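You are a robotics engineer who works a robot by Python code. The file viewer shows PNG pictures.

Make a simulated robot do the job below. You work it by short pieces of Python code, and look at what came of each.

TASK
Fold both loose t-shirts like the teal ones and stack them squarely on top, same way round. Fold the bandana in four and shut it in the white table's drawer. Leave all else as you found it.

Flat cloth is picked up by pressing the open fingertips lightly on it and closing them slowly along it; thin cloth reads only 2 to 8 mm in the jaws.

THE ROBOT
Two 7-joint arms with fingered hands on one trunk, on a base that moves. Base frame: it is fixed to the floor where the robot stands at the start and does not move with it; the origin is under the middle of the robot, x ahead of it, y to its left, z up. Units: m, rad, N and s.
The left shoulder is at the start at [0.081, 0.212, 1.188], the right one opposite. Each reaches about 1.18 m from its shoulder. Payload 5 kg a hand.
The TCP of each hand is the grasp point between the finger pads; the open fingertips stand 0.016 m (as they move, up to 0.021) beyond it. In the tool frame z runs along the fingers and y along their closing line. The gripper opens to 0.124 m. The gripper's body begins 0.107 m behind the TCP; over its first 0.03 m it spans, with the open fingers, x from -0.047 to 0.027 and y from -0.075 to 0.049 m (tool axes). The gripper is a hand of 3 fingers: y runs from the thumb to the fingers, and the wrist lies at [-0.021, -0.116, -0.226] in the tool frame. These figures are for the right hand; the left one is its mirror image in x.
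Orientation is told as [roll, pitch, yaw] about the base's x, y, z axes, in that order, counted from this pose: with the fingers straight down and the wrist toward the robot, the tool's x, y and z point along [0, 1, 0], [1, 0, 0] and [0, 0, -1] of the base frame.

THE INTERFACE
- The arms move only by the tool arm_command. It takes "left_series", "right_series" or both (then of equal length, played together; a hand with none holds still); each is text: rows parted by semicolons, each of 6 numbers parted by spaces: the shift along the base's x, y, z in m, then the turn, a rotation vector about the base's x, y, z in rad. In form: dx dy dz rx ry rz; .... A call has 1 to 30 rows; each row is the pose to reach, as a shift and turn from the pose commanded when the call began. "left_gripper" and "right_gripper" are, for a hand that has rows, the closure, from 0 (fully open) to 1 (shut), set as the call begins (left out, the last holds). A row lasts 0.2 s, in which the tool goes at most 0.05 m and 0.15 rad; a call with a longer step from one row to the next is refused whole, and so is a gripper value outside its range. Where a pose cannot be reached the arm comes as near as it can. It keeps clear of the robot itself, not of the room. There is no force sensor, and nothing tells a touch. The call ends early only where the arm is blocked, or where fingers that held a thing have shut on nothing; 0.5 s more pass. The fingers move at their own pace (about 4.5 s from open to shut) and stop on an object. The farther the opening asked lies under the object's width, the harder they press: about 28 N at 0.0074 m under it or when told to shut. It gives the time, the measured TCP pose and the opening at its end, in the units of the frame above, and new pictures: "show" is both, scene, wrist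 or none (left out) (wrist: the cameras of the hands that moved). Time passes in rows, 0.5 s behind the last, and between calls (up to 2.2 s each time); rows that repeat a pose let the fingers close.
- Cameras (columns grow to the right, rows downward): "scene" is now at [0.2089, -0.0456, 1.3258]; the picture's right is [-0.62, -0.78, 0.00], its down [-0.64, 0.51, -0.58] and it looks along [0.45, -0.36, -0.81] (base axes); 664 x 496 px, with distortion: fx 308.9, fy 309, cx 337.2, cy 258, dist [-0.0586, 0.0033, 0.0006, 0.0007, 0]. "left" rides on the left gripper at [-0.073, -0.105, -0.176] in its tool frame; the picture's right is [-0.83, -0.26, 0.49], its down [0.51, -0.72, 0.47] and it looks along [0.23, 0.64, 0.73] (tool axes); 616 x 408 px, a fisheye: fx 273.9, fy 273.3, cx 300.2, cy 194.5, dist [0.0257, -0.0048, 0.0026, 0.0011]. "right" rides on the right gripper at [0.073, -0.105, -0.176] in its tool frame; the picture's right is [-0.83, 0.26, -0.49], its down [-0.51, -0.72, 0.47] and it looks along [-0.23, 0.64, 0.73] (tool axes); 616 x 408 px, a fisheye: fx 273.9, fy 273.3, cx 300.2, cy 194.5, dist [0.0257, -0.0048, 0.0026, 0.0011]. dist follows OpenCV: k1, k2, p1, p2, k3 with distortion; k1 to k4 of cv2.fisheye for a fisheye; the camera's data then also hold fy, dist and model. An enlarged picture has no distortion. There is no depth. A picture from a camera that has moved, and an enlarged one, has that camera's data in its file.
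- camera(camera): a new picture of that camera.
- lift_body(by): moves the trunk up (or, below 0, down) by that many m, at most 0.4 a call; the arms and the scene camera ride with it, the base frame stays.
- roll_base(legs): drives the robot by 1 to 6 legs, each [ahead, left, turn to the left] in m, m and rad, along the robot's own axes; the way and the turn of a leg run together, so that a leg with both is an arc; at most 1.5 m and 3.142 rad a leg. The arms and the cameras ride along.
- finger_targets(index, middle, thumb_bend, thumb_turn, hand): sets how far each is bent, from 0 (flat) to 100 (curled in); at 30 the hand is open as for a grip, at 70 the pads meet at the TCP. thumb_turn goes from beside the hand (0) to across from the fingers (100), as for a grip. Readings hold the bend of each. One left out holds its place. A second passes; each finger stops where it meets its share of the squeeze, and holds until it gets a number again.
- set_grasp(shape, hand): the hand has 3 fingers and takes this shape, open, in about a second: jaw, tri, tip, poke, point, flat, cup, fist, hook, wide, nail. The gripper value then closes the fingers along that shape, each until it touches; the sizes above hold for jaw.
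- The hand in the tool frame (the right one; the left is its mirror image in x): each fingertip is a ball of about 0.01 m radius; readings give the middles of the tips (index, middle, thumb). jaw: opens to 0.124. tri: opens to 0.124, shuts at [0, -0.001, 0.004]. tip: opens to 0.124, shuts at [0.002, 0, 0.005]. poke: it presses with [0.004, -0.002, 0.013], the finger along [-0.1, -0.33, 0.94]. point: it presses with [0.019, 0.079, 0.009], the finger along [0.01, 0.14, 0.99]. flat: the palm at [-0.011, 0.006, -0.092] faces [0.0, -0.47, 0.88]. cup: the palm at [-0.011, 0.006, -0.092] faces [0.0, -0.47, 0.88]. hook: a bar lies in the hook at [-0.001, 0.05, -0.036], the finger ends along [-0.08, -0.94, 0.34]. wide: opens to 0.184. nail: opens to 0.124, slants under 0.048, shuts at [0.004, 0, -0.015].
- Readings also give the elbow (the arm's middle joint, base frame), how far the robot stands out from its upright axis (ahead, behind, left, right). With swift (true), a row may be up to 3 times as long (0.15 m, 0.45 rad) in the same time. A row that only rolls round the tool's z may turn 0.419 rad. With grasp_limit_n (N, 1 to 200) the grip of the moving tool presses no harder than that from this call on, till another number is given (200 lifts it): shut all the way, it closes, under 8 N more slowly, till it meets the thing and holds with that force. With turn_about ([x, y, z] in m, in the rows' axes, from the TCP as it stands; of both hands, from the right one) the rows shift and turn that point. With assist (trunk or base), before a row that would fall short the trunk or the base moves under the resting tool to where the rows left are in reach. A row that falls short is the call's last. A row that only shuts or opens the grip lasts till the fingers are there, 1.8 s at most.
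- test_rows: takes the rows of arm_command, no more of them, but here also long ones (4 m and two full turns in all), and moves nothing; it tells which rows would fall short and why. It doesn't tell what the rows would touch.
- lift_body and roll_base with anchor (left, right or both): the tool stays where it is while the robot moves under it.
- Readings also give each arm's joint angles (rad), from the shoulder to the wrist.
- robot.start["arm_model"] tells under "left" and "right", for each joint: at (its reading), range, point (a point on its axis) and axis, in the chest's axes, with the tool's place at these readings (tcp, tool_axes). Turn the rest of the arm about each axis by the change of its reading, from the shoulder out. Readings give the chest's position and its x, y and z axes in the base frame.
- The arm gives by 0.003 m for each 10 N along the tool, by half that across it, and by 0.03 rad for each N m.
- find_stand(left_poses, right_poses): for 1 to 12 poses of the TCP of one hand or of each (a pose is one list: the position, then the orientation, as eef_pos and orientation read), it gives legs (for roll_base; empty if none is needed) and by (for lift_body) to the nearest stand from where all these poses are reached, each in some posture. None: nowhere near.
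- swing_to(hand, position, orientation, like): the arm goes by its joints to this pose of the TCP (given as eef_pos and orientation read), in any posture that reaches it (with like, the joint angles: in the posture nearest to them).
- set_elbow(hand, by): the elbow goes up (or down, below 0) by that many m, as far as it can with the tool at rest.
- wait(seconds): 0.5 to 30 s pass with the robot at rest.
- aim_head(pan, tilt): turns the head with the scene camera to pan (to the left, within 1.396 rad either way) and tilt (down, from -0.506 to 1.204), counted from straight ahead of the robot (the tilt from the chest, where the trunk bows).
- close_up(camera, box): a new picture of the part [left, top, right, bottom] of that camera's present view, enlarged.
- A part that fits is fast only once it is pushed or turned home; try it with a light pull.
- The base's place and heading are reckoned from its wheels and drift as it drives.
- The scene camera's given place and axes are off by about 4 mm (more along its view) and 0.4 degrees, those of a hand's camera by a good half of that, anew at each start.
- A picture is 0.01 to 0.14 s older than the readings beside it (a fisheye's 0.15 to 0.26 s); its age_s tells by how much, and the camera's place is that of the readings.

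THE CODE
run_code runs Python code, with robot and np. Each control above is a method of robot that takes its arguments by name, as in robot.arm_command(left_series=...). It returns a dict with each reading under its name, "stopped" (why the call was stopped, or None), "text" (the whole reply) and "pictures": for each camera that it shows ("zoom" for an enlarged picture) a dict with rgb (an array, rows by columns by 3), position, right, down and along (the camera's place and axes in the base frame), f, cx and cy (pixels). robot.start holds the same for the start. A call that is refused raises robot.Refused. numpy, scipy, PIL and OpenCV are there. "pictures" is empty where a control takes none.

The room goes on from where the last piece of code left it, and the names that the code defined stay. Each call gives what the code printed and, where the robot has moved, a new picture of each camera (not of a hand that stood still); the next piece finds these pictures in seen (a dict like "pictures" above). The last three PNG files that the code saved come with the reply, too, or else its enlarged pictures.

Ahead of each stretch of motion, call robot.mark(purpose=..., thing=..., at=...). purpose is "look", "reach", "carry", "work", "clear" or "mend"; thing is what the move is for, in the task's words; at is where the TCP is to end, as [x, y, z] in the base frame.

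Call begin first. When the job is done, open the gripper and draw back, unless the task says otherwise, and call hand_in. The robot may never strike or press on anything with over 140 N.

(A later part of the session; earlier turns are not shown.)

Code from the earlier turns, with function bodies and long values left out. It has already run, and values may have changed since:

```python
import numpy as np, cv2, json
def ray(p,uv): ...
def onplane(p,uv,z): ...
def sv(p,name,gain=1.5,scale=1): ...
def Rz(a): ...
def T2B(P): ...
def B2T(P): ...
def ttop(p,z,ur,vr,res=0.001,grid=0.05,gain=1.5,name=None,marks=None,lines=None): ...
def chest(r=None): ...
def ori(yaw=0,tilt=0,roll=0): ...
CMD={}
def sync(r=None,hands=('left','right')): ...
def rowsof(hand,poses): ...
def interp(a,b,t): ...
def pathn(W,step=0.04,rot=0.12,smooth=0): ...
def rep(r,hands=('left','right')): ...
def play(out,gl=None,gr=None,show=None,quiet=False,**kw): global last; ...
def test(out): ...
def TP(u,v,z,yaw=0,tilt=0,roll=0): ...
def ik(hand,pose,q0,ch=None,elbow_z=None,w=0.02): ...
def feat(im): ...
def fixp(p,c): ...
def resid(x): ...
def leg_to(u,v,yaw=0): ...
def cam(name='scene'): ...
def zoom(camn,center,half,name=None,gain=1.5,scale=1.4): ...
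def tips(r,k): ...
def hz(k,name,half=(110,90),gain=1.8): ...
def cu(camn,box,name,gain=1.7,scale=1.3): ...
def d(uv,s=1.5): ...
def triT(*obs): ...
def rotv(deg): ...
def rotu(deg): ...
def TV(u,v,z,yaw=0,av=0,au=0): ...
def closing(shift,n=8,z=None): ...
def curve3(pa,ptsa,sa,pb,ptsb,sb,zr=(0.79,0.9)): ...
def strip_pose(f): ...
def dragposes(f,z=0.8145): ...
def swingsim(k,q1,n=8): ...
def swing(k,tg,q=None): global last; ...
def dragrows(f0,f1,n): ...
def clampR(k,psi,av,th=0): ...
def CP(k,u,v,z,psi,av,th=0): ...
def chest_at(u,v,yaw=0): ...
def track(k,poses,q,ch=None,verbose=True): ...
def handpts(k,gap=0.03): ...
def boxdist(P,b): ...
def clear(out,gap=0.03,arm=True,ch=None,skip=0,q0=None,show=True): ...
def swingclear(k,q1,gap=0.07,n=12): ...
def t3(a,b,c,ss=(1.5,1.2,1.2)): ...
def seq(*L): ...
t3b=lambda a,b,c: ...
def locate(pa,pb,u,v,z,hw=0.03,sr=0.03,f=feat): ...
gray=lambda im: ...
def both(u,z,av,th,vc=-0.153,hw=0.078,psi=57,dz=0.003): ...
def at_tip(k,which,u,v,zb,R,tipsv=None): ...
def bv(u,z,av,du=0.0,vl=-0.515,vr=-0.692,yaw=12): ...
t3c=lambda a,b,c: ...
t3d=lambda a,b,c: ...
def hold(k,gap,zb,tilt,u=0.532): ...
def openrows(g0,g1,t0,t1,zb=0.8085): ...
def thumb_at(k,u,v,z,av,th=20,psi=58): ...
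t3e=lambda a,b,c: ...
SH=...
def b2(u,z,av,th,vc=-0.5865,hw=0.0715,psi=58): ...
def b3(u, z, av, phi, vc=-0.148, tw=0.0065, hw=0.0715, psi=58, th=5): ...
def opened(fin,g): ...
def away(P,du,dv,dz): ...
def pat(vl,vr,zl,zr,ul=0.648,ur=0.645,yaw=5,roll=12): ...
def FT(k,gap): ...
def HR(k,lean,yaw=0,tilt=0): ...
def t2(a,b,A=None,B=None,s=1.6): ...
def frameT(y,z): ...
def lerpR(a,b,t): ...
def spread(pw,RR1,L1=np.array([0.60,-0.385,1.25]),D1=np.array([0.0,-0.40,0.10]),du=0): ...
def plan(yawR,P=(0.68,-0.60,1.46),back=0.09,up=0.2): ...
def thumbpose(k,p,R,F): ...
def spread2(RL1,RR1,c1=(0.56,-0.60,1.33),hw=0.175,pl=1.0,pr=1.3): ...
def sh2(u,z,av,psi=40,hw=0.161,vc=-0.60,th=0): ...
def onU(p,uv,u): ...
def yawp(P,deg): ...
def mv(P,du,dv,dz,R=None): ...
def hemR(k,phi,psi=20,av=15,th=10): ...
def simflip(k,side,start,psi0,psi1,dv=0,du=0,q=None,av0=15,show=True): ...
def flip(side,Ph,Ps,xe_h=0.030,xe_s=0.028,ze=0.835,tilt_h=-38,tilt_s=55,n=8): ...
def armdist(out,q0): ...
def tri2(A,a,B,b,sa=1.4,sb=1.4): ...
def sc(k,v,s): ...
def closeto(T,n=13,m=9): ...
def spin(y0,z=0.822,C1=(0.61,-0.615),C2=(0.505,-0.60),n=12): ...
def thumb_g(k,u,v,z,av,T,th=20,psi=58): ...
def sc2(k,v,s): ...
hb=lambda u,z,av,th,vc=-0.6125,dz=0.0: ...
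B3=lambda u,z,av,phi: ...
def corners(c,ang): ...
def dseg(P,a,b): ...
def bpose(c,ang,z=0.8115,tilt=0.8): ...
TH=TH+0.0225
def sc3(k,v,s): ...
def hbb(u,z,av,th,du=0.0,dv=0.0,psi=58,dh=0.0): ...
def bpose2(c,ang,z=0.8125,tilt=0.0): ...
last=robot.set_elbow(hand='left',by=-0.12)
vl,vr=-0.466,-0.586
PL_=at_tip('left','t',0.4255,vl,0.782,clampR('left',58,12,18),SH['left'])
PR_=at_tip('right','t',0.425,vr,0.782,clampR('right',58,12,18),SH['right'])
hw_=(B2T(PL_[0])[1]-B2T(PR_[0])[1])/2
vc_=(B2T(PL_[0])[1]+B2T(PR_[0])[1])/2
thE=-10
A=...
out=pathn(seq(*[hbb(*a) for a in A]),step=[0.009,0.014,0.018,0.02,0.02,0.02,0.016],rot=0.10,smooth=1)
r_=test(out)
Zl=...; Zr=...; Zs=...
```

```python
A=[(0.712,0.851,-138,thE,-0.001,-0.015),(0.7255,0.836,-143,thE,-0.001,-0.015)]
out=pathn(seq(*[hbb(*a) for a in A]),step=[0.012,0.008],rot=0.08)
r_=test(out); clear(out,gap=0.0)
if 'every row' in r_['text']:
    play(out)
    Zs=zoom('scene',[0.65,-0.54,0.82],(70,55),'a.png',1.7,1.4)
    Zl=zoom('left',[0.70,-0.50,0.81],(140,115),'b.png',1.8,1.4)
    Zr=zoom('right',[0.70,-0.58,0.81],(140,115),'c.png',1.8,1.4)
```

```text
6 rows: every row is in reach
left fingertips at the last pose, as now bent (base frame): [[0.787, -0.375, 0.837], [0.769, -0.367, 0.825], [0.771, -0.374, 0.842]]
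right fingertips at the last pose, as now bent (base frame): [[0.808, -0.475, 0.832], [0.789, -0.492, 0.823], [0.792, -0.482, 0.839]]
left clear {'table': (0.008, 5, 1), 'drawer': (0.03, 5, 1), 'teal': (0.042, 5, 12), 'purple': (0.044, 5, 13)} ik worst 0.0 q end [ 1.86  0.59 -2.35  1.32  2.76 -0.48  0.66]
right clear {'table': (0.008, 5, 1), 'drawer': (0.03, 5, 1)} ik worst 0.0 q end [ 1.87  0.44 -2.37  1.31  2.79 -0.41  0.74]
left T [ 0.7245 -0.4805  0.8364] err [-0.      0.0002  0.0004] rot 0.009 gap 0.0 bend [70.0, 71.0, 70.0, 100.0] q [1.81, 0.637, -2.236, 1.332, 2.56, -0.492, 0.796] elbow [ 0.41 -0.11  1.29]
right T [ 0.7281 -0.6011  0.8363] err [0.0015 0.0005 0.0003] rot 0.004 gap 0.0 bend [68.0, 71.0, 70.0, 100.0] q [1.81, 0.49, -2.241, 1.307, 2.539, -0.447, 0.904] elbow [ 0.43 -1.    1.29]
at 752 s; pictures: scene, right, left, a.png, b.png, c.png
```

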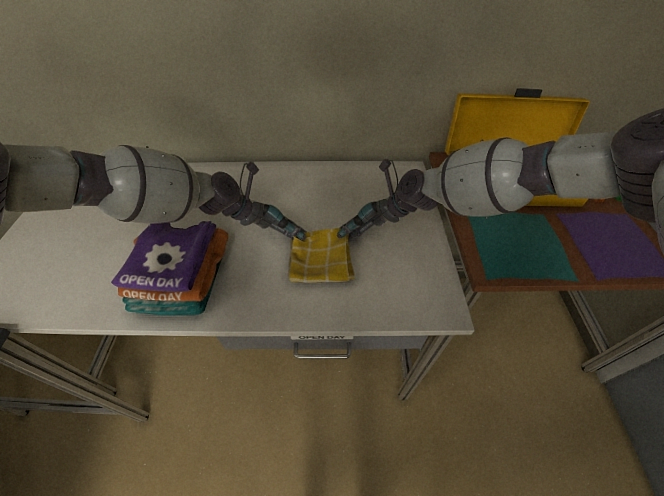

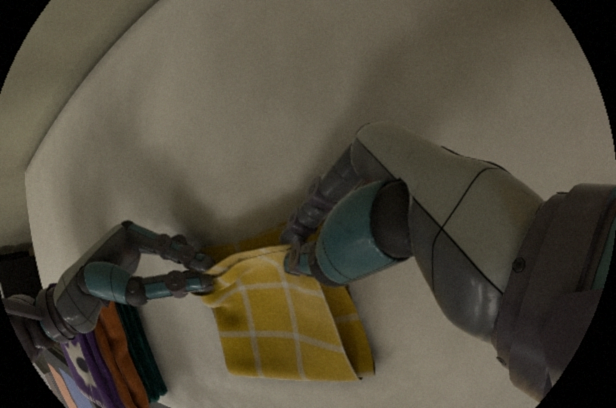

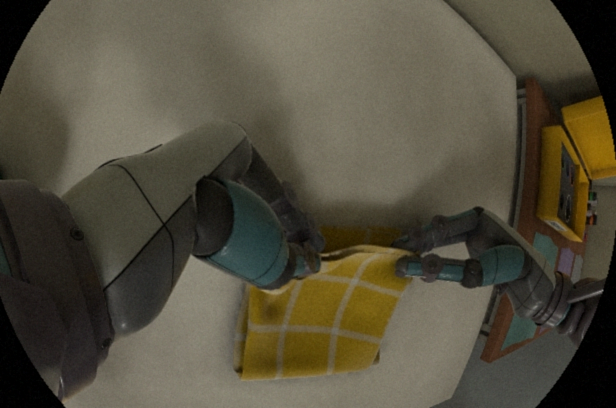

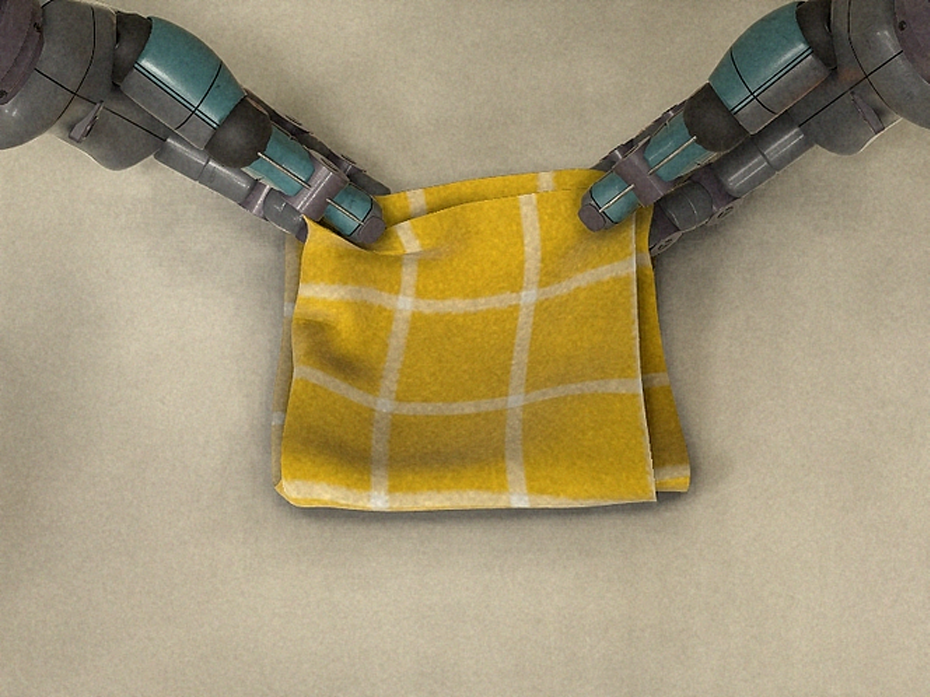

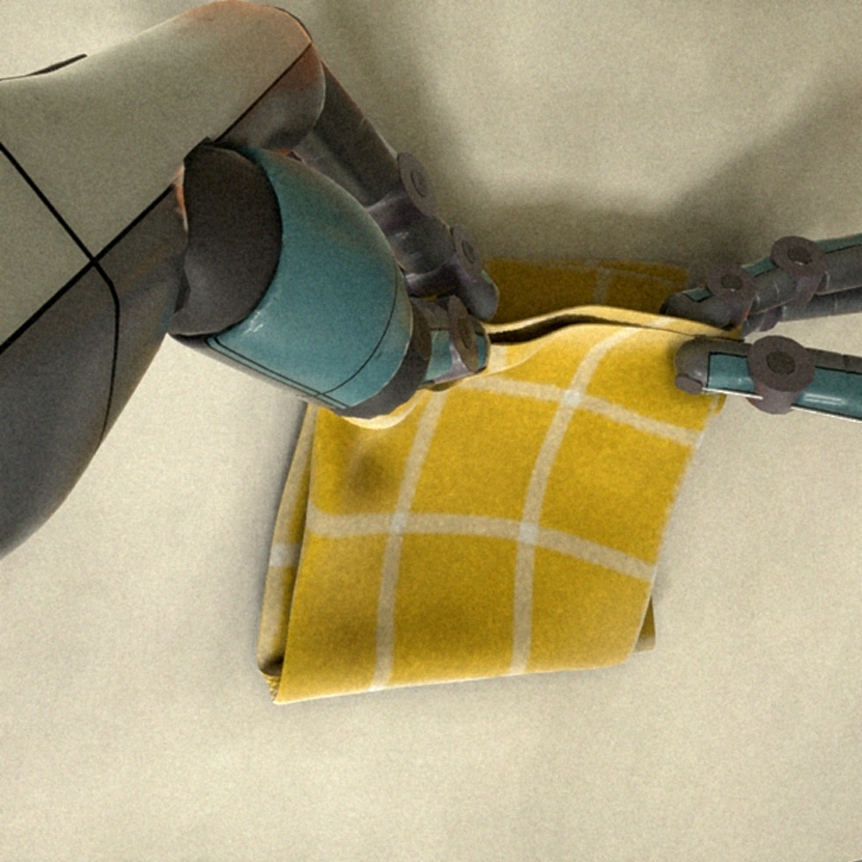

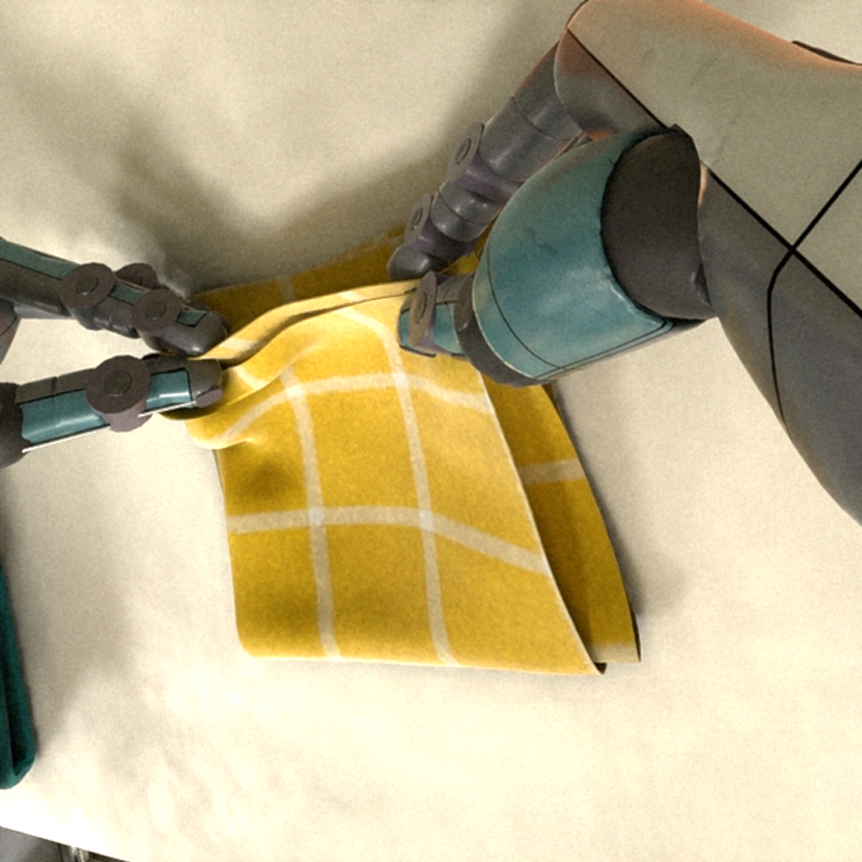

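```python
fin=dict(CMD)
op=opened(fin,0.032)
o1=closeto(op,n=7,m=6)
sv_=dict(CMD)
for k in CMD: CMD[k]=o1[k][-1]
W=seq(away(op,0.018,0.012,-0.002),away(op,0.04,0.028,0.003),away(op,0.048,0.036,0.045))
o2=pathn(W,step=[0.008,0.013,0.022],rot=0.1)
CMD.update(sv_)
out={k:o1[k]+o2[k] for k in o1}
r_=test(out); clear({k:o2[k] for k in o2},gap=0.032)
if 'every row' in r_['text']:
    robot.mark(purpose='clear',thing='bandana: let go after the second fold',at=[float(x) for x in out['right'][-1][0]])
    play(out,gl=0.74,gr=0.74)
    Zs=zoom('scene',[0.66,-0.54,0.81],(65,50),'a.png',1.7,1.4)
    Zl=zoom('left',[0.68,-0.52,0.81],(130,110),'b.png',1.8,1.4)
    Zr=zoom('right',[0.68,-0.56,0.81],(130,110),'c.png',1.8,1.4)
```

```text
15 rows: every row is in reach
left fingertips at the last pose, as now bent (base frame): [[0.818, -0.335, 0.894], [0.8, -0.327, 0.882], [0.802, -0.334, 0.899]]
right fingertips at the last pose, as now bent (base frame): [[0.85, -0.502, 0.888], [0.832, -0.519, 0.88], [0.835, -0.509, 0.896]]
left clear {'table': (0.006, 2, 1), 'drawer': (0.028, 2, 1), 'teal': (0.042, 4, 12), 'purple': (0.033, 5, 12)} ik worst 0.0 q end [ 1.87  0.66 -2.21  1.26  2.58 -0.64  0.78]
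right clear {'table': (0.006, 2, 1), 'drawer': (0.028, 2, 1)} ik worst 0.0 q end [ 1.87  0.52 -2.22  1.26  2.56 -0.57  0.89]
left T [ 0.7623 -0.4479  0.8944] err [ 0.0006 -0.0008  0.0017] rot 0.008 gap 0.0342 bend [59.0, 60.0, 59.0, 100.0] q [1.785, 0.698, -2.046, 1.26, 2.382, -0.681, 0.897] elbow [ 0.39 -0.09  1.29]
right T [ 0.7639 -0.6348  0.8939] err [-0.      0.0002  0.0012] rot 0.002 gap 0.0322 bend [59.0, 59.0, 59.0, 100.0] q [1.794, 0.567, -2.063, 1.26, 2.354, -0.62, 1.002] elbow [ 0.42 -1.03  1.29]
at 756 s; pictures: scene, right, left, a.png, b.png, c.png
```

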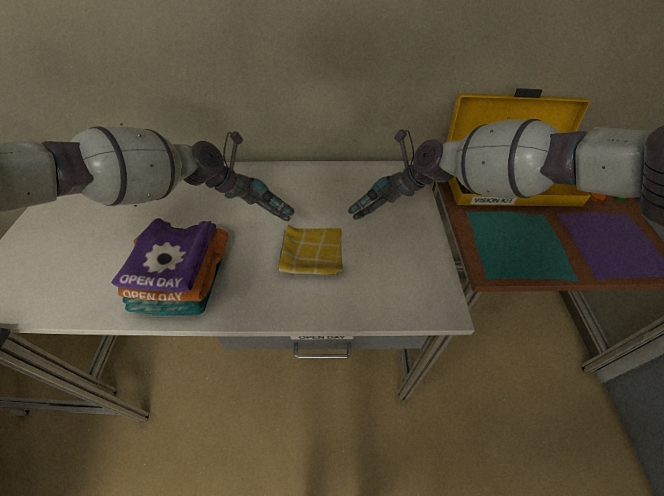

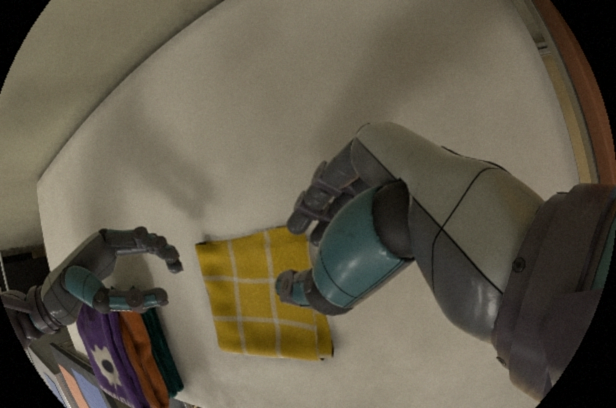

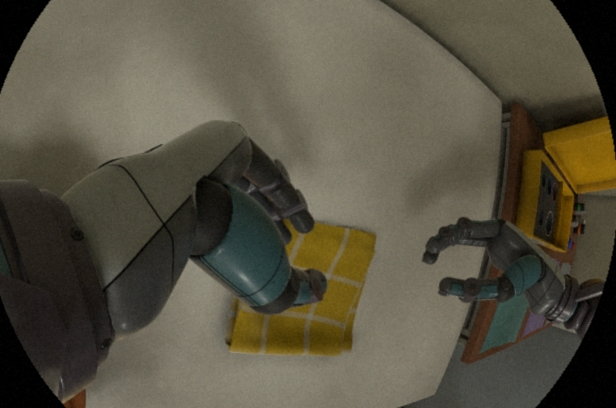

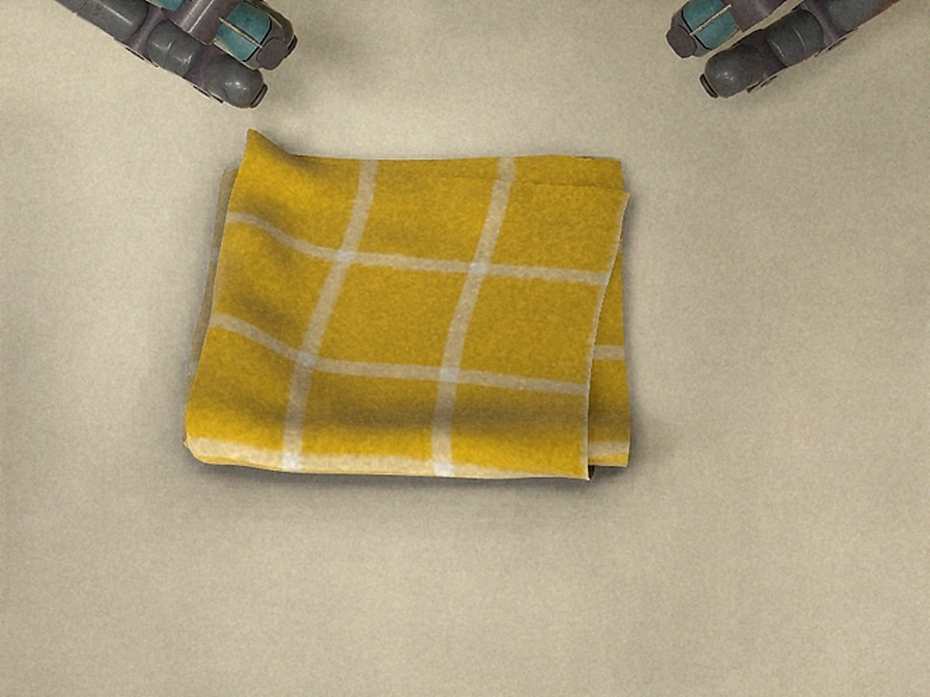

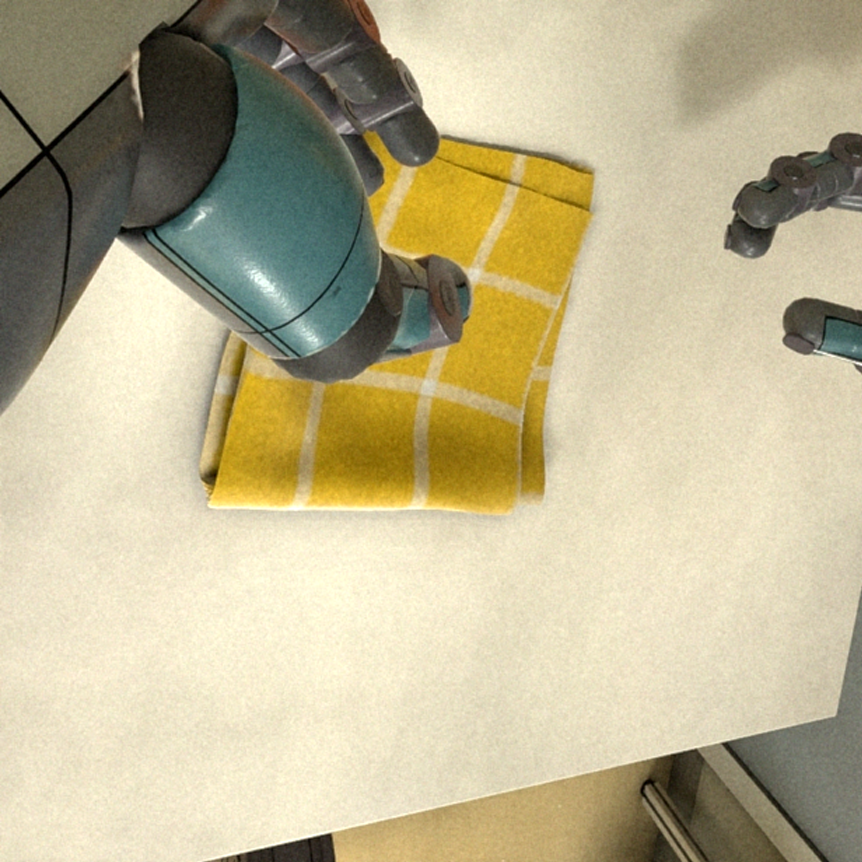

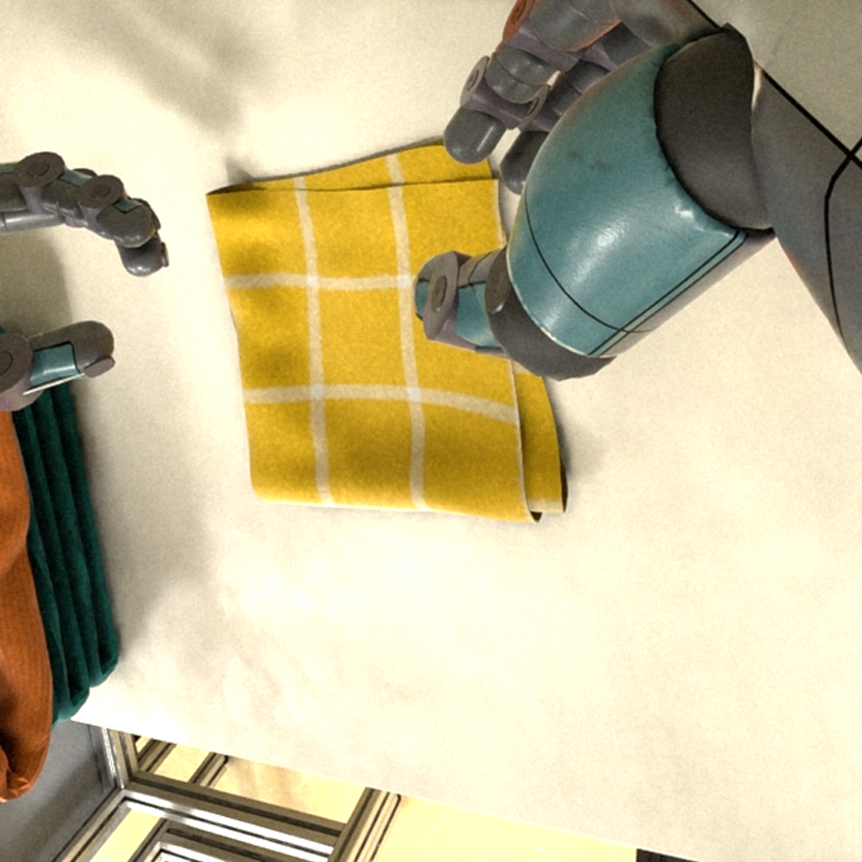

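```python
print({k:v for k,v in last.items() if 'out' in k or 'extent' in k or 'ahead' in k}); print([k for k in last])
ttop(Zs,0.805,(0.56,0.82),(-0.66,-0.38),res=0.0005,name='t.png',gain=1.7)
print('near L',tri2(Zs,(195,458),Zl,(210,505)),'near R',tri2(Zs,(587,477),Zr,(532,520)),'far L',tri2(Zs,(248,131),Zr,(207,194)),'far R',tri2(Zs,(620,159),Zl,(593,174)))
b0=B2T([*last['robot x, y, heading'][:2],0]); print(b0)
def grip(L,psi=12,t=30,v=-0.56,back=0.0):
    R=clampR('right',psi,-t,0); return (T2B([0.419+0.008*np.cos(np.radians(t))-L,v,0.704-0.008*np.sin(np.radians(t))])-back*R[:,2],R)
for bu,bv in ((-0.24,-0.55),(-0.28,-0.50),(-0.24,-0.45)):
    du,dv=b0[0]-bu,b0[1]-bv
    W=[CP('right',0.62+0.0,-0.70,0.98,58,-100,0),CP('right',0.55,-0.72,0.96,50,-50,10),mv(grip(0,back=0.10),du,dv,0.03),mv(grip(0),du,dv,0)]+[mv(grip(L),du,dv,0) for L in (0.1,0.2,0.25,0.3,0.35)]
    print(bu,bv); test({'right':W})
```

```text
{"left joints allow a turn about the tool's z of": [1.92, -1.396], "right joints allow a turn about the tool's z of": [1.396, -1.92], 'stands out': [0.89, 0.26, 0.58, 0.54]}
['stopped', 'text', 'clock', 'left_eef_pos', 'left_orientation', 'left_finger_gap', 'left_shape', 'left_bend', 'left_fingertips', 'left_joint angles', 'left_elbow', 'right_eef_pos', 'right_orientation', 'right_finger_gap', 'right_shape', 'right_bend', 'right_fingertips', 'right_joint angles', 'right_elbow', "left joints allow a turn about the tool's z of", "right joints allow a turn about the tool's z of", 'trunk travel left (down, up)', 'robot x, y, heading', 'stands out', 'chest position', 'chest axes', 'head pan, tilt', 'pictures']
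near L (array([ 0.6106, -0.4351,  0.8098]), array([0.0016, 0.0016])) near R (array([ 0.6027, -0.5835,  0.8076]), array([0.0022, 0.0022])) far L (array([ 0.7822, -0.4383,  0.8146]), array([0.0007, 0.0007])) far R (array([ 0.7811, -0.6021,  0.7981]), array([0.0019, 0.0019]))
[-0.0327 -0.5836  0.    ]
-0.24 -0.55
9 rows: every row is in reach
right fingertips at the last pose, as now bent (base frame): [[0.375, -0.541, 0.721], [0.383, -0.564, 0.719], [0.351, -0.554, 0.675]]
-0.28 -0.5
9 rows: every row is in reach
right fingertips at the last pose, as now bent (base frame): [[0.423, -0.583, 0.721], [0.431, -0.607, 0.719], [0.399, -0.596, 0.675]]
-0.24 -0.45
9 rows: every row is in reach
right fingertips at the last pose, as now bent (base frame): [[0.392, -0.639, 0.721], [0.4, -0.663, 0.719], [0.368, -0.653, 0.675]]
at 756 s; pictures: scene, t.png
```

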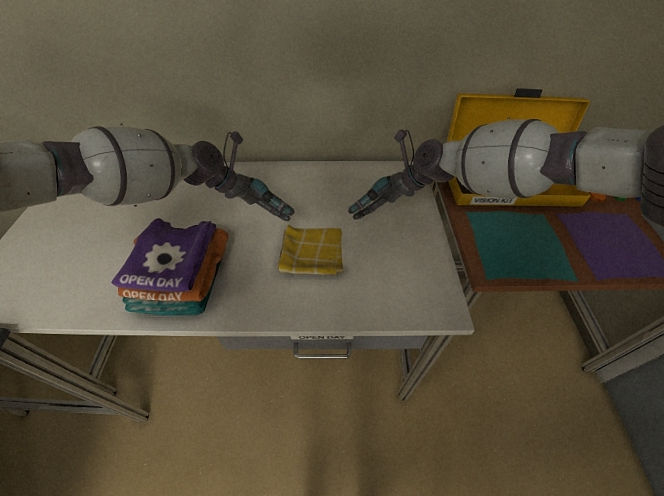

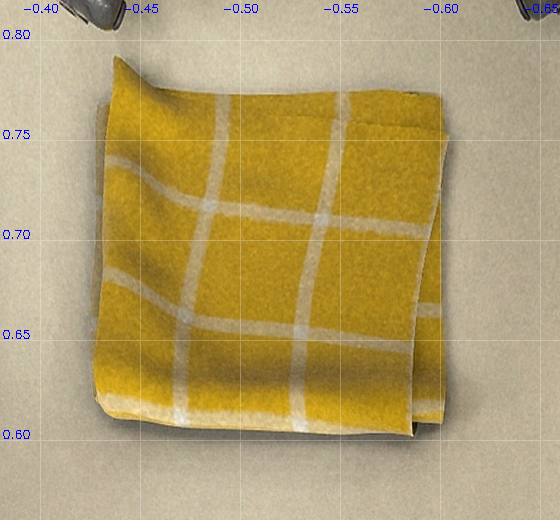

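```python
Lt=TP(0.81,-0.555,0.925,-55,0); cL=CMD['left'][1]
Wl=[(T2B([0.765,-0.455,0.92]),lerpR(cL,Lt[1],0.25)),(T2B([0.78,-0.49,0.93]),lerpR(cL,Lt[1],0.6)),(T2B([0.80,-0.535,0.928]),lerpR(cL,Lt[1],0.88)),Lt]
Wr=[CP('right',0.73,-0.69,0.935,58,-122,-4),CP('right',0.65,-0.74,0.96,55,-88,3),CP('right',0.58,-0.745,0.945,48,-55,3),CP('right',0.55,-0.72,0.915,38,-38,2)]
out=pathn({'left':Wl,'right':Wr},step=0.036,rot=0.12,smooth=2)
r_=test(out); q=clear(out,gap=0.07); armdist(out,{k:np.array(last[k+'_joint angles']) for k in out})
# after the step back, as the arms would see it
du,dv=b0[0]+0.23,b0[1]+0.53
W2={'right':[mv(Wr[-1],0,0,0),mv(grip(0,back=0.12),du,dv-0.03,0.04),mv(grip(0,back=0.05),du,dv,0),mv(grip(0),du,dv,0),mv(grip(0.15),du,dv,0),mv(grip(0.3),du,dv,0)]}
test({'right':out['right'][3::4]+W2['right']})
q_=q['right']
for a_,b_ in zip(W2['right'][:-1],W2['right'][1:]):
    for t in (0.25,0.5,0.75,1): q_,e,er,el=ik('right',interp(a_,b_,t),q_,None,w=0.03)
    print(q_.round(2),round(e,4),B2T(el).round(2)-[du,dv,0])
test({'left':out['left'][3::4]+[Lt,mv(TP(0.70,-0.515,0.85,-55),du,dv,0),mv(TP(0.70,-0.515,0.815,-55),du,dv,0),mv(TP(0.49,-0.48,0.815,-55),du,dv,0)]})
```

```text
18 rows: every row is in reach
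left fingertips at the last pose, as now bent (base frame): [[0.886, -0.451, 0.921], [0.903, -0.433, 0.921], [0.854, -0.406, 0.923]]
right fingertips at the last pose, as now bent (base frame): [[0.659, -0.619, 0.936], [0.674, -0.636, 0.927], [0.631, -0.633, 0.892]]
left clear {'table': (0.048, 0, 1)} ik worst 0.0 q end [ 1.84  0.49 -1.95  1.28  1.85 -0.57 -0.29]
right clear {} ik worst 0.0 q end [ 1.32  1.1  -1.94  2.06  1.79  0.91 -0.36]
arm distance (0.167, 0)
10 rows: every row is in reach
right fingertips at the last pose, as now bent (base frame): [[0.418, -0.554, 0.721], [0.426, -0.577, 0.719], [0.394, -0.567, 0.675]]
[ 1.03  0.77 -1.9   1.9   1.92  1.45 -0.92] 0.0 [ 0.0427 -1.0464  1.05  ]
[ 1.01  0.58 -1.88  1.6   1.95  1.4  -0.81] 0.0 [ 0.0727 -0.9764  1.01  ]
[ 1.02  0.51 -1.86  1.45  1.96  1.35 -0.74] 0.0 [ 0.0827 -0.9464  1.    ]
[ 0.9   0.58 -1.93  1.66  1.85  1.54 -0.86] 0.0 [ 0.0327 -0.9764  0.98  ]
[ 0.75  0.6  -2.02  1.77  1.7   1.72 -0.97] 0.0 [-0.0273 -0.9864  0.95  ]
8 rows: every row is in reach
left fingertips at the last pose, as now bent (base frame): [[0.761, -0.451, 0.811], [0.779, -0.433, 0.811], [0.729, -0.406, 0.813]]
at 756 s; pictures: scene
```

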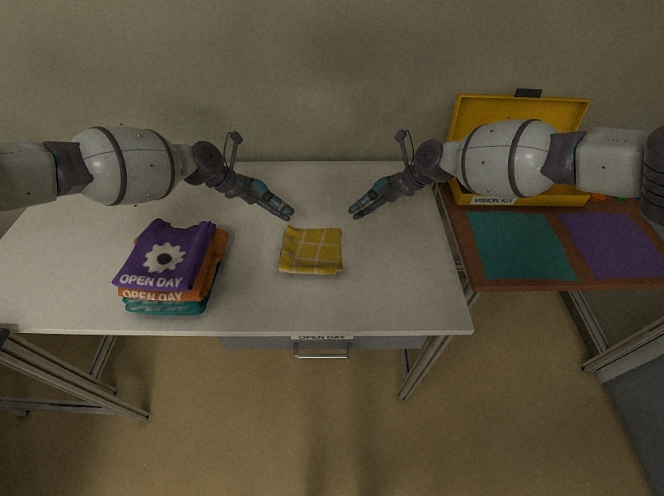

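```python
robot.mark(purpose='reach',thing="handle of the white table's drawer",at=[float(x) for x in grip(0)[0]])
play(out,gl=0.44,gr=0.72)
last=robot.roll_base(legs=[leg_to(-0.23,-0.528)]); sync(); rep(last)
b0=B2T([*last['robot x, y, heading'][:2],0]); print(b0,last['robot x, y, heading'][2]-TH)
Zs=zoom('scene',[0.44,-0.55,0.75],(70,50),'a.png',1.7,1.4)
Zr=zoom('right',[0.43,-0.547,0.72],(90,70),'c.png',1.8,1.4)
```

```text
left T [ 0.8106 -0.5554  0.9255] err [ 0.0006 -0.0003  0.0005] rot 0.003 gap 0.0676 bend [48.0, 48.0, 49.0, 100.0] q [1.831, 0.489, -1.93, 1.279, 1.848, -0.574, -0.297] elbow [ 0.45 -0.18  1.31]
right T [ 0.5511 -0.7193  0.9149] err [ 0.001   0.0009 -0.0001] rot 0.005 gap 0.0336 bend [59.0, 59.0, 59.0, 100.0] q [1.349, 1.087, -1.977, 2.056, 1.806, 0.923, -0.356] elbow [ 0.21 -1.2   1.2 ]
left T [ 0.6172 -0.4939  0.9244] err [0. 0. 0.] rot 0.000 gap 0.0676 bend [48.0, 48.0, 49.0, 100.0] q [1.831, 0.489, -1.93, 1.279, 1.847, -0.572, -0.297] elbow [ 0.25 -0.12  1.31]
right T [ 0.3591 -0.6604  0.9144] err [0. 0. 0.] rot 0.000 gap 0.0336 bend [59.0, 59.0, 59.0, 100.0] q [1.349, 1.087, -1.977, 2.056, 1.806, 0.923, -0.356] elbow [ 0.02 -1.15  1.2 ]
[-0.2311 -0.5286  0.    ] -0.0034999999999999754
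at 763 s; pictures: scene, right, left, a.png, c.png
```

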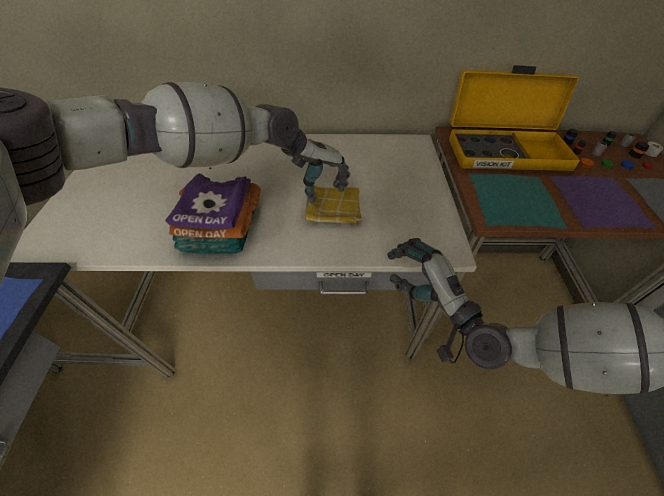

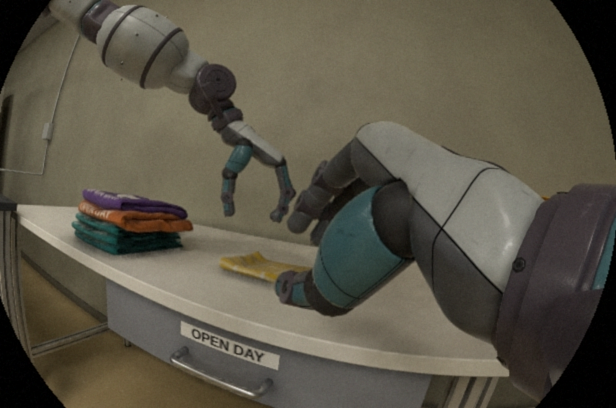

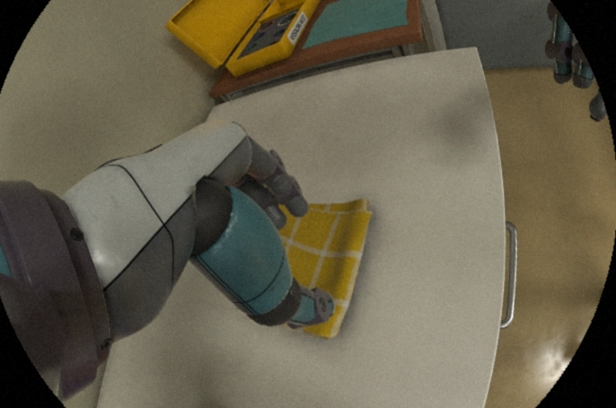

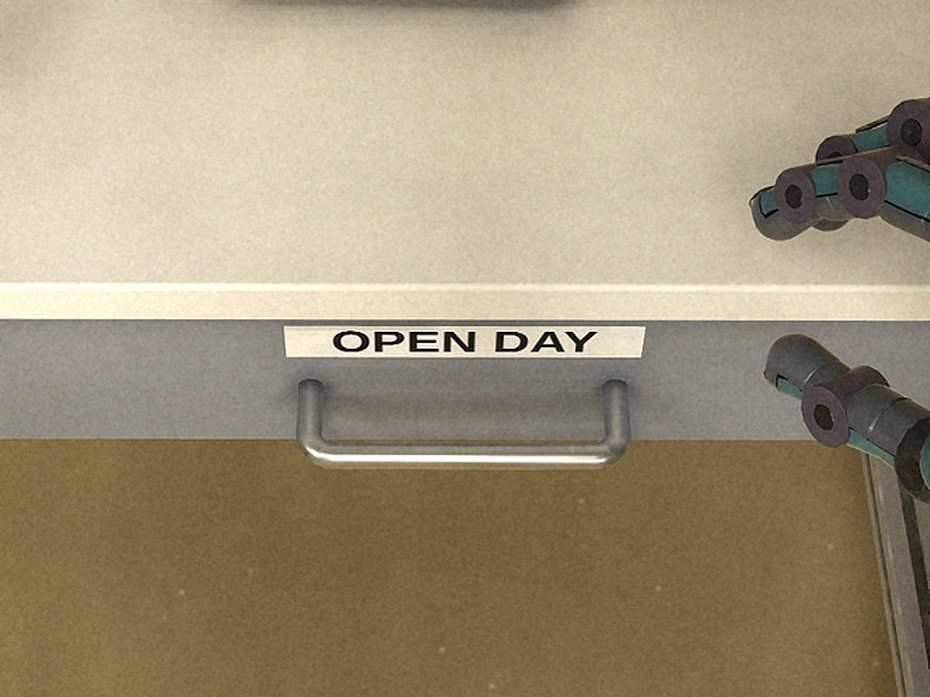

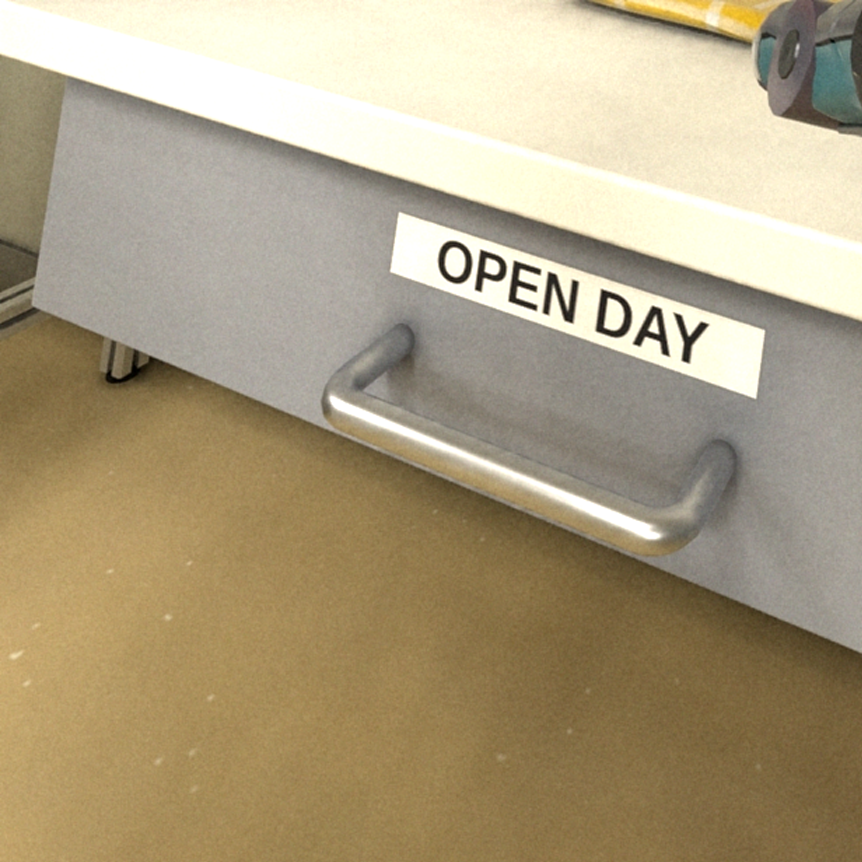

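```python
Zl=zoom('left',[0.42,-0.547,0.705],(70,70),'b.png',1.8,1.4)
for a,b in [((284,325),(398,212)),((646,326),(765,331)),((286,357),(391,272)),((641,358),(756,398))]: print('label',tri2(Zs,a,Zr,b))
print('post L',tri2(Zs,(311,388),Zr,(400,338)),'post R',tri2(Zs,(615,388),Zr,(719,457)))
Zr0=Zr; Zs0=Zs
```

```text
label (array([ 0.4508, -0.4683,  0.7566]), array([0., 0.]))
label (array([ 0.449 , -0.6264,  0.7587]), array([0., 0.]))
label (array([ 0.4511, -0.4682,  0.7324]), array([0.0006, 0.0006]))
label (array([ 0.4478, -0.6263,  0.7364]), array([0.0004, 0.0004]))
post L (array([ 0.4489, -0.4785,  0.7108]), array([0.0006, 0.0006])) post R (array([ 0.4467, -0.6162,  0.7138]), array([0.0002, 0.0002]))
at 763 s; pictures: b.png
```

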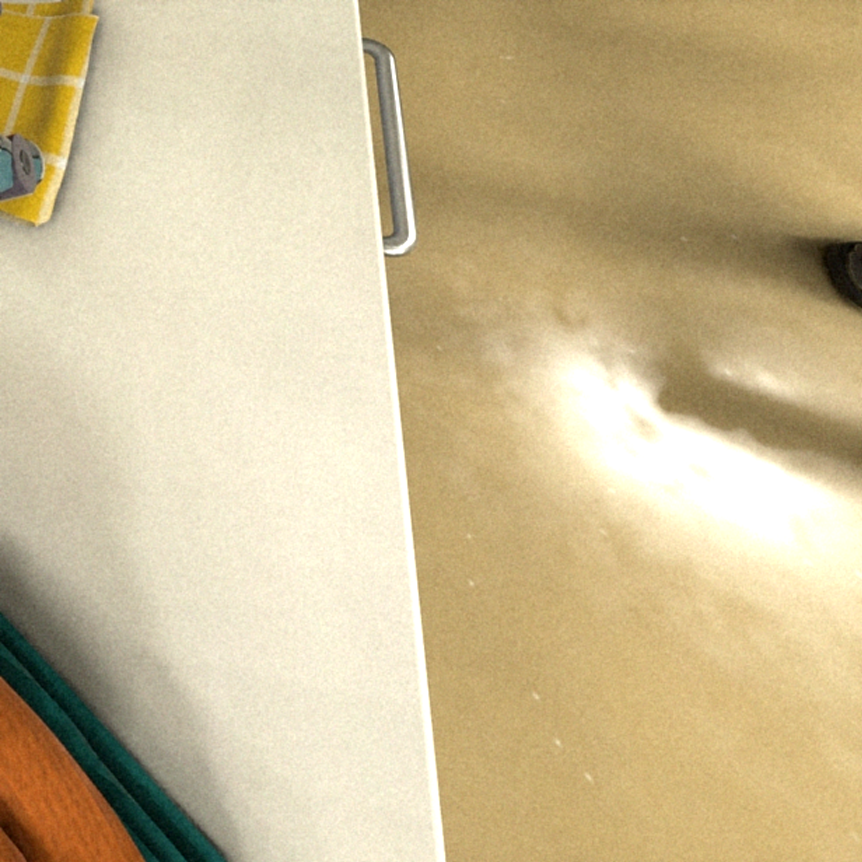

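```python
def uz_line(P_,uvs,v0=-0.547,s=1.4):
    # the plane through the camera and two pixels, cut at v = v0: returns a, b, c of a*u+b*z=c
    c=B2T(P_['position']); rs=[np.array(ray(P_,d(uv,s))).reshape(-1,3)[0]@Rz(TH) for uv in uvs]
    n=np.cross(rs[0],rs[1]); n/=np.linalg.norm(n[[0,2]]); return np.array([n[0],n[2],n@c-n[1]*v0])
Ls=[uz_line(Zs,[(350,457),(580,458)]),uz_line(Zr,[(400,433),(600,513)]),uz_line(Zl,[(388,80),(403,215)])]
for i,j in ((0,1),(0,2),(1,2)):
    A_=np.array([Ls[i][:2],Ls[j][:2]]); print(i,j,np.linalg.solve(A_,[Ls[i][2],Ls[j][2]]).round(4),round(np.linalg.det(A_),2))
print('edge',B2T(onplane(Zl,d((372,130),1.4),0.799)).round(4),B2T(onplane(Zl,d((440,820),1.4),0.799)).round(4),B2T(onplane(Zs,d((460,287),1.4),0.80)).round(4))
```

```text
0 1 [0.4095 0.714 ] 0.27
0 2 [0.4191 0.6985] 0.68
1 2 [0.4202 0.7042] 0.85
edge [[ 0.4471 -0.5259  0.799 ]] [[ 0.4467 -0.3019  0.799 ]] [[ 0.4396 -0.5446  0.8   ]]
at 763 s; pictures: none, as the robot has not moved
```

```python
def grip(L,psi=14,t=28,v=-0.556,back=0.0,bar=(0.419,0.704)):
    R=clampR('right',psi,-t,0); return (T2B([bar[0]+0.008*np.cos(np.radians(t))-L,v,bar[1]-0.008*np.sin(np.radians(t))])-back*R[:,2],R)
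g1=grip(0,back=0.055); cR=CMD['right'][1]
Wr=[(T2B([0.34,-0.62,0.83]),lerpR(cR,g1[1],0.5)),grip(0,back=0.10),g1]
out=pathn({'right':Wr},step=[0.035,0.03,0.02],rot=0.1,smooth=2)
r_=test(out); clear(out,gap=0.034)
if 'every row' in r_['text']:
    play(out)
    Zr=zoom('right',[0.43,-0.547,0.715],(130,100),'c.png',1.8,1.4)
    Zs=zoom('scene',[0.42,-0.55,0.73],(60,45),'a.png',1.7,1.4)
```

```text
10 rows: every row is in reach
right fingertips at the last pose, as now bent (base frame): [[0.463, -0.501, 0.748], [0.472, -0.524, 0.746], [0.44, -0.514, 0.699]]
right clear {'handle': (0.023, 9, 1), 'table': (0.043, 9, 1), 'drawer': (0.045, 9, 1)} ik worst 0.0 q end [ 1.01  0.59 -1.9   1.59  1.9   1.43 -0.76]
right T [ 0.3782 -0.5686  0.7252] err [-0.0009  0.0006 -0.0001] rot 0.004 gap 0.0336 bend [59.0, 59.0, 59.0, 100.0] q [1.012, 0.585, -1.908, 1.585, 1.899, 1.433, -0.763] elbow [ 0.08 -0.97  1.01]
at 766 s; pictures: scene, right, c.png, a.png
```

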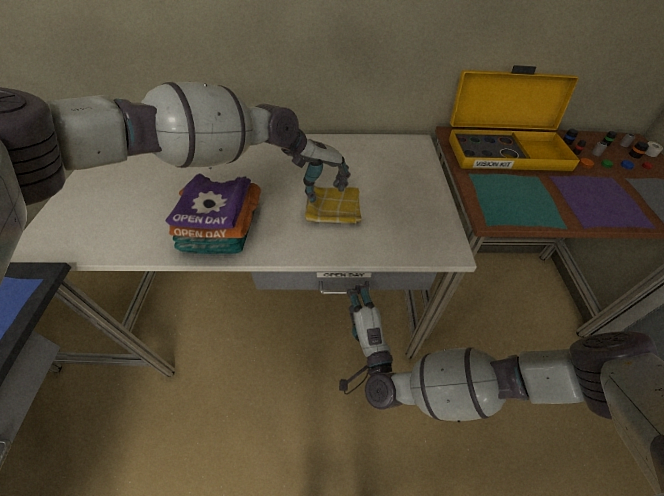

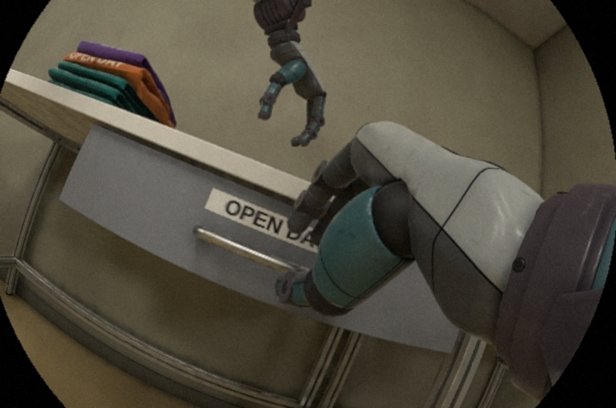

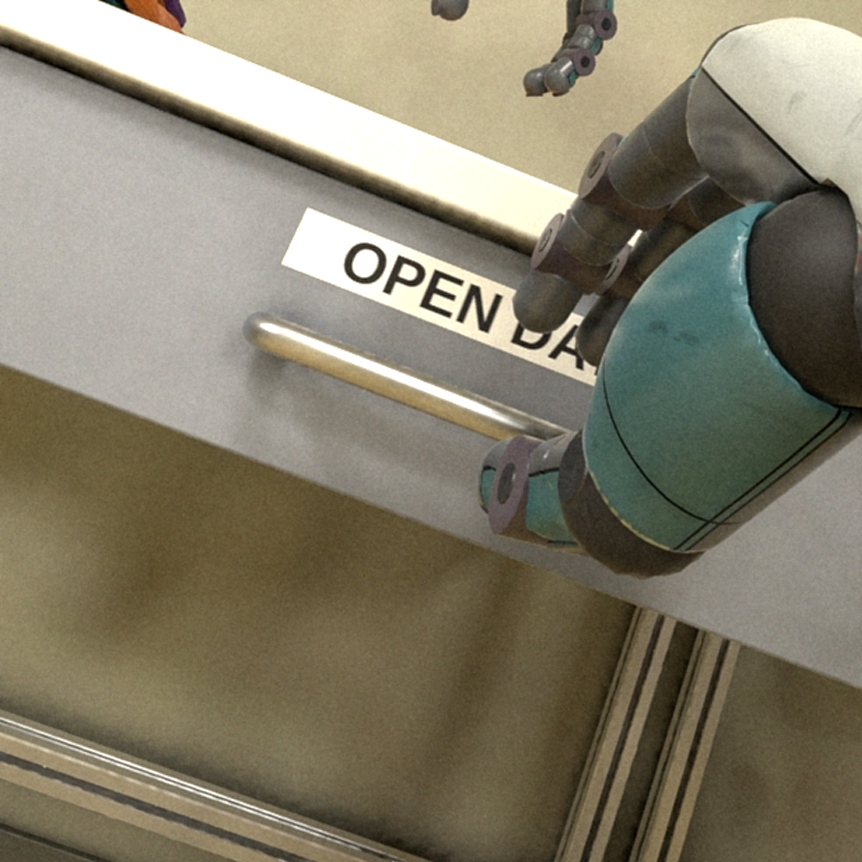

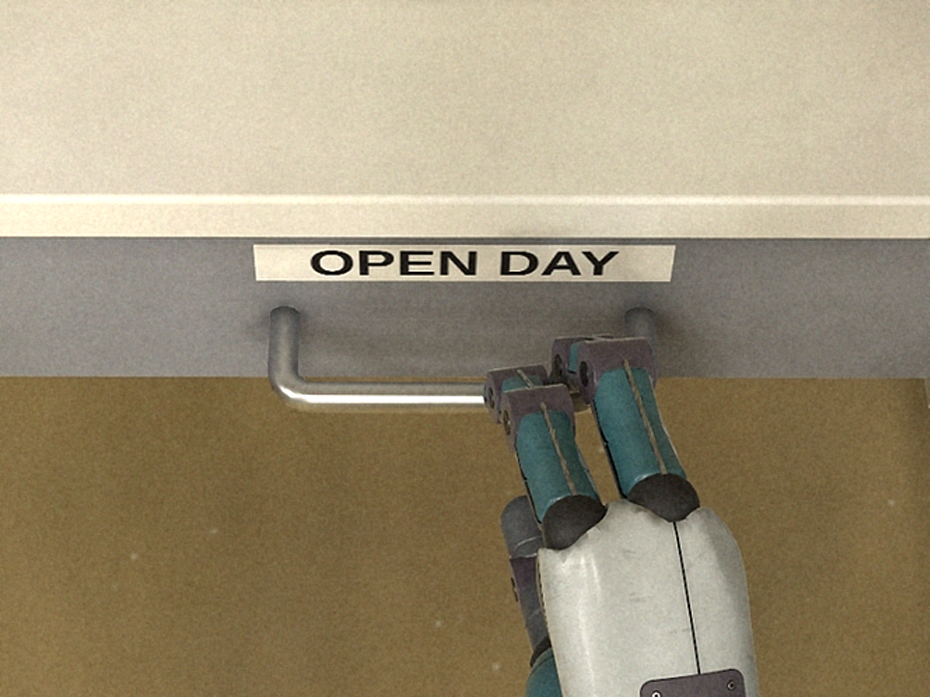

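```python
print(CMD)
p=cam('scene'); sv(p,'s.png',1.2,1.5)
p2=cam('right'); sv(p2,'r.png',1.3,1.5)
p3=cam('left'); sv(p3,'l.png',1.3,1.5)
```

```text
{'left': (array([ 0.6727, -0.3981,  0.9244]), array([[ 0.7019,  0.7123, -0.0021],
       [ 0.7123, -0.7019, -0.0021],
       [-0.003 ,  0.    , -1.    ]])), 'right': (array([ 0.4508, -0.5131,  0.7253]), array([[-0.3761,  0.4626,  0.8029],
       [ 0.9196,  0.0801,  0.3846],
       [ 0.1136,  0.8829, -0.4555]]))}
at 766 s; pictures: s.png, r.png, l.png
```

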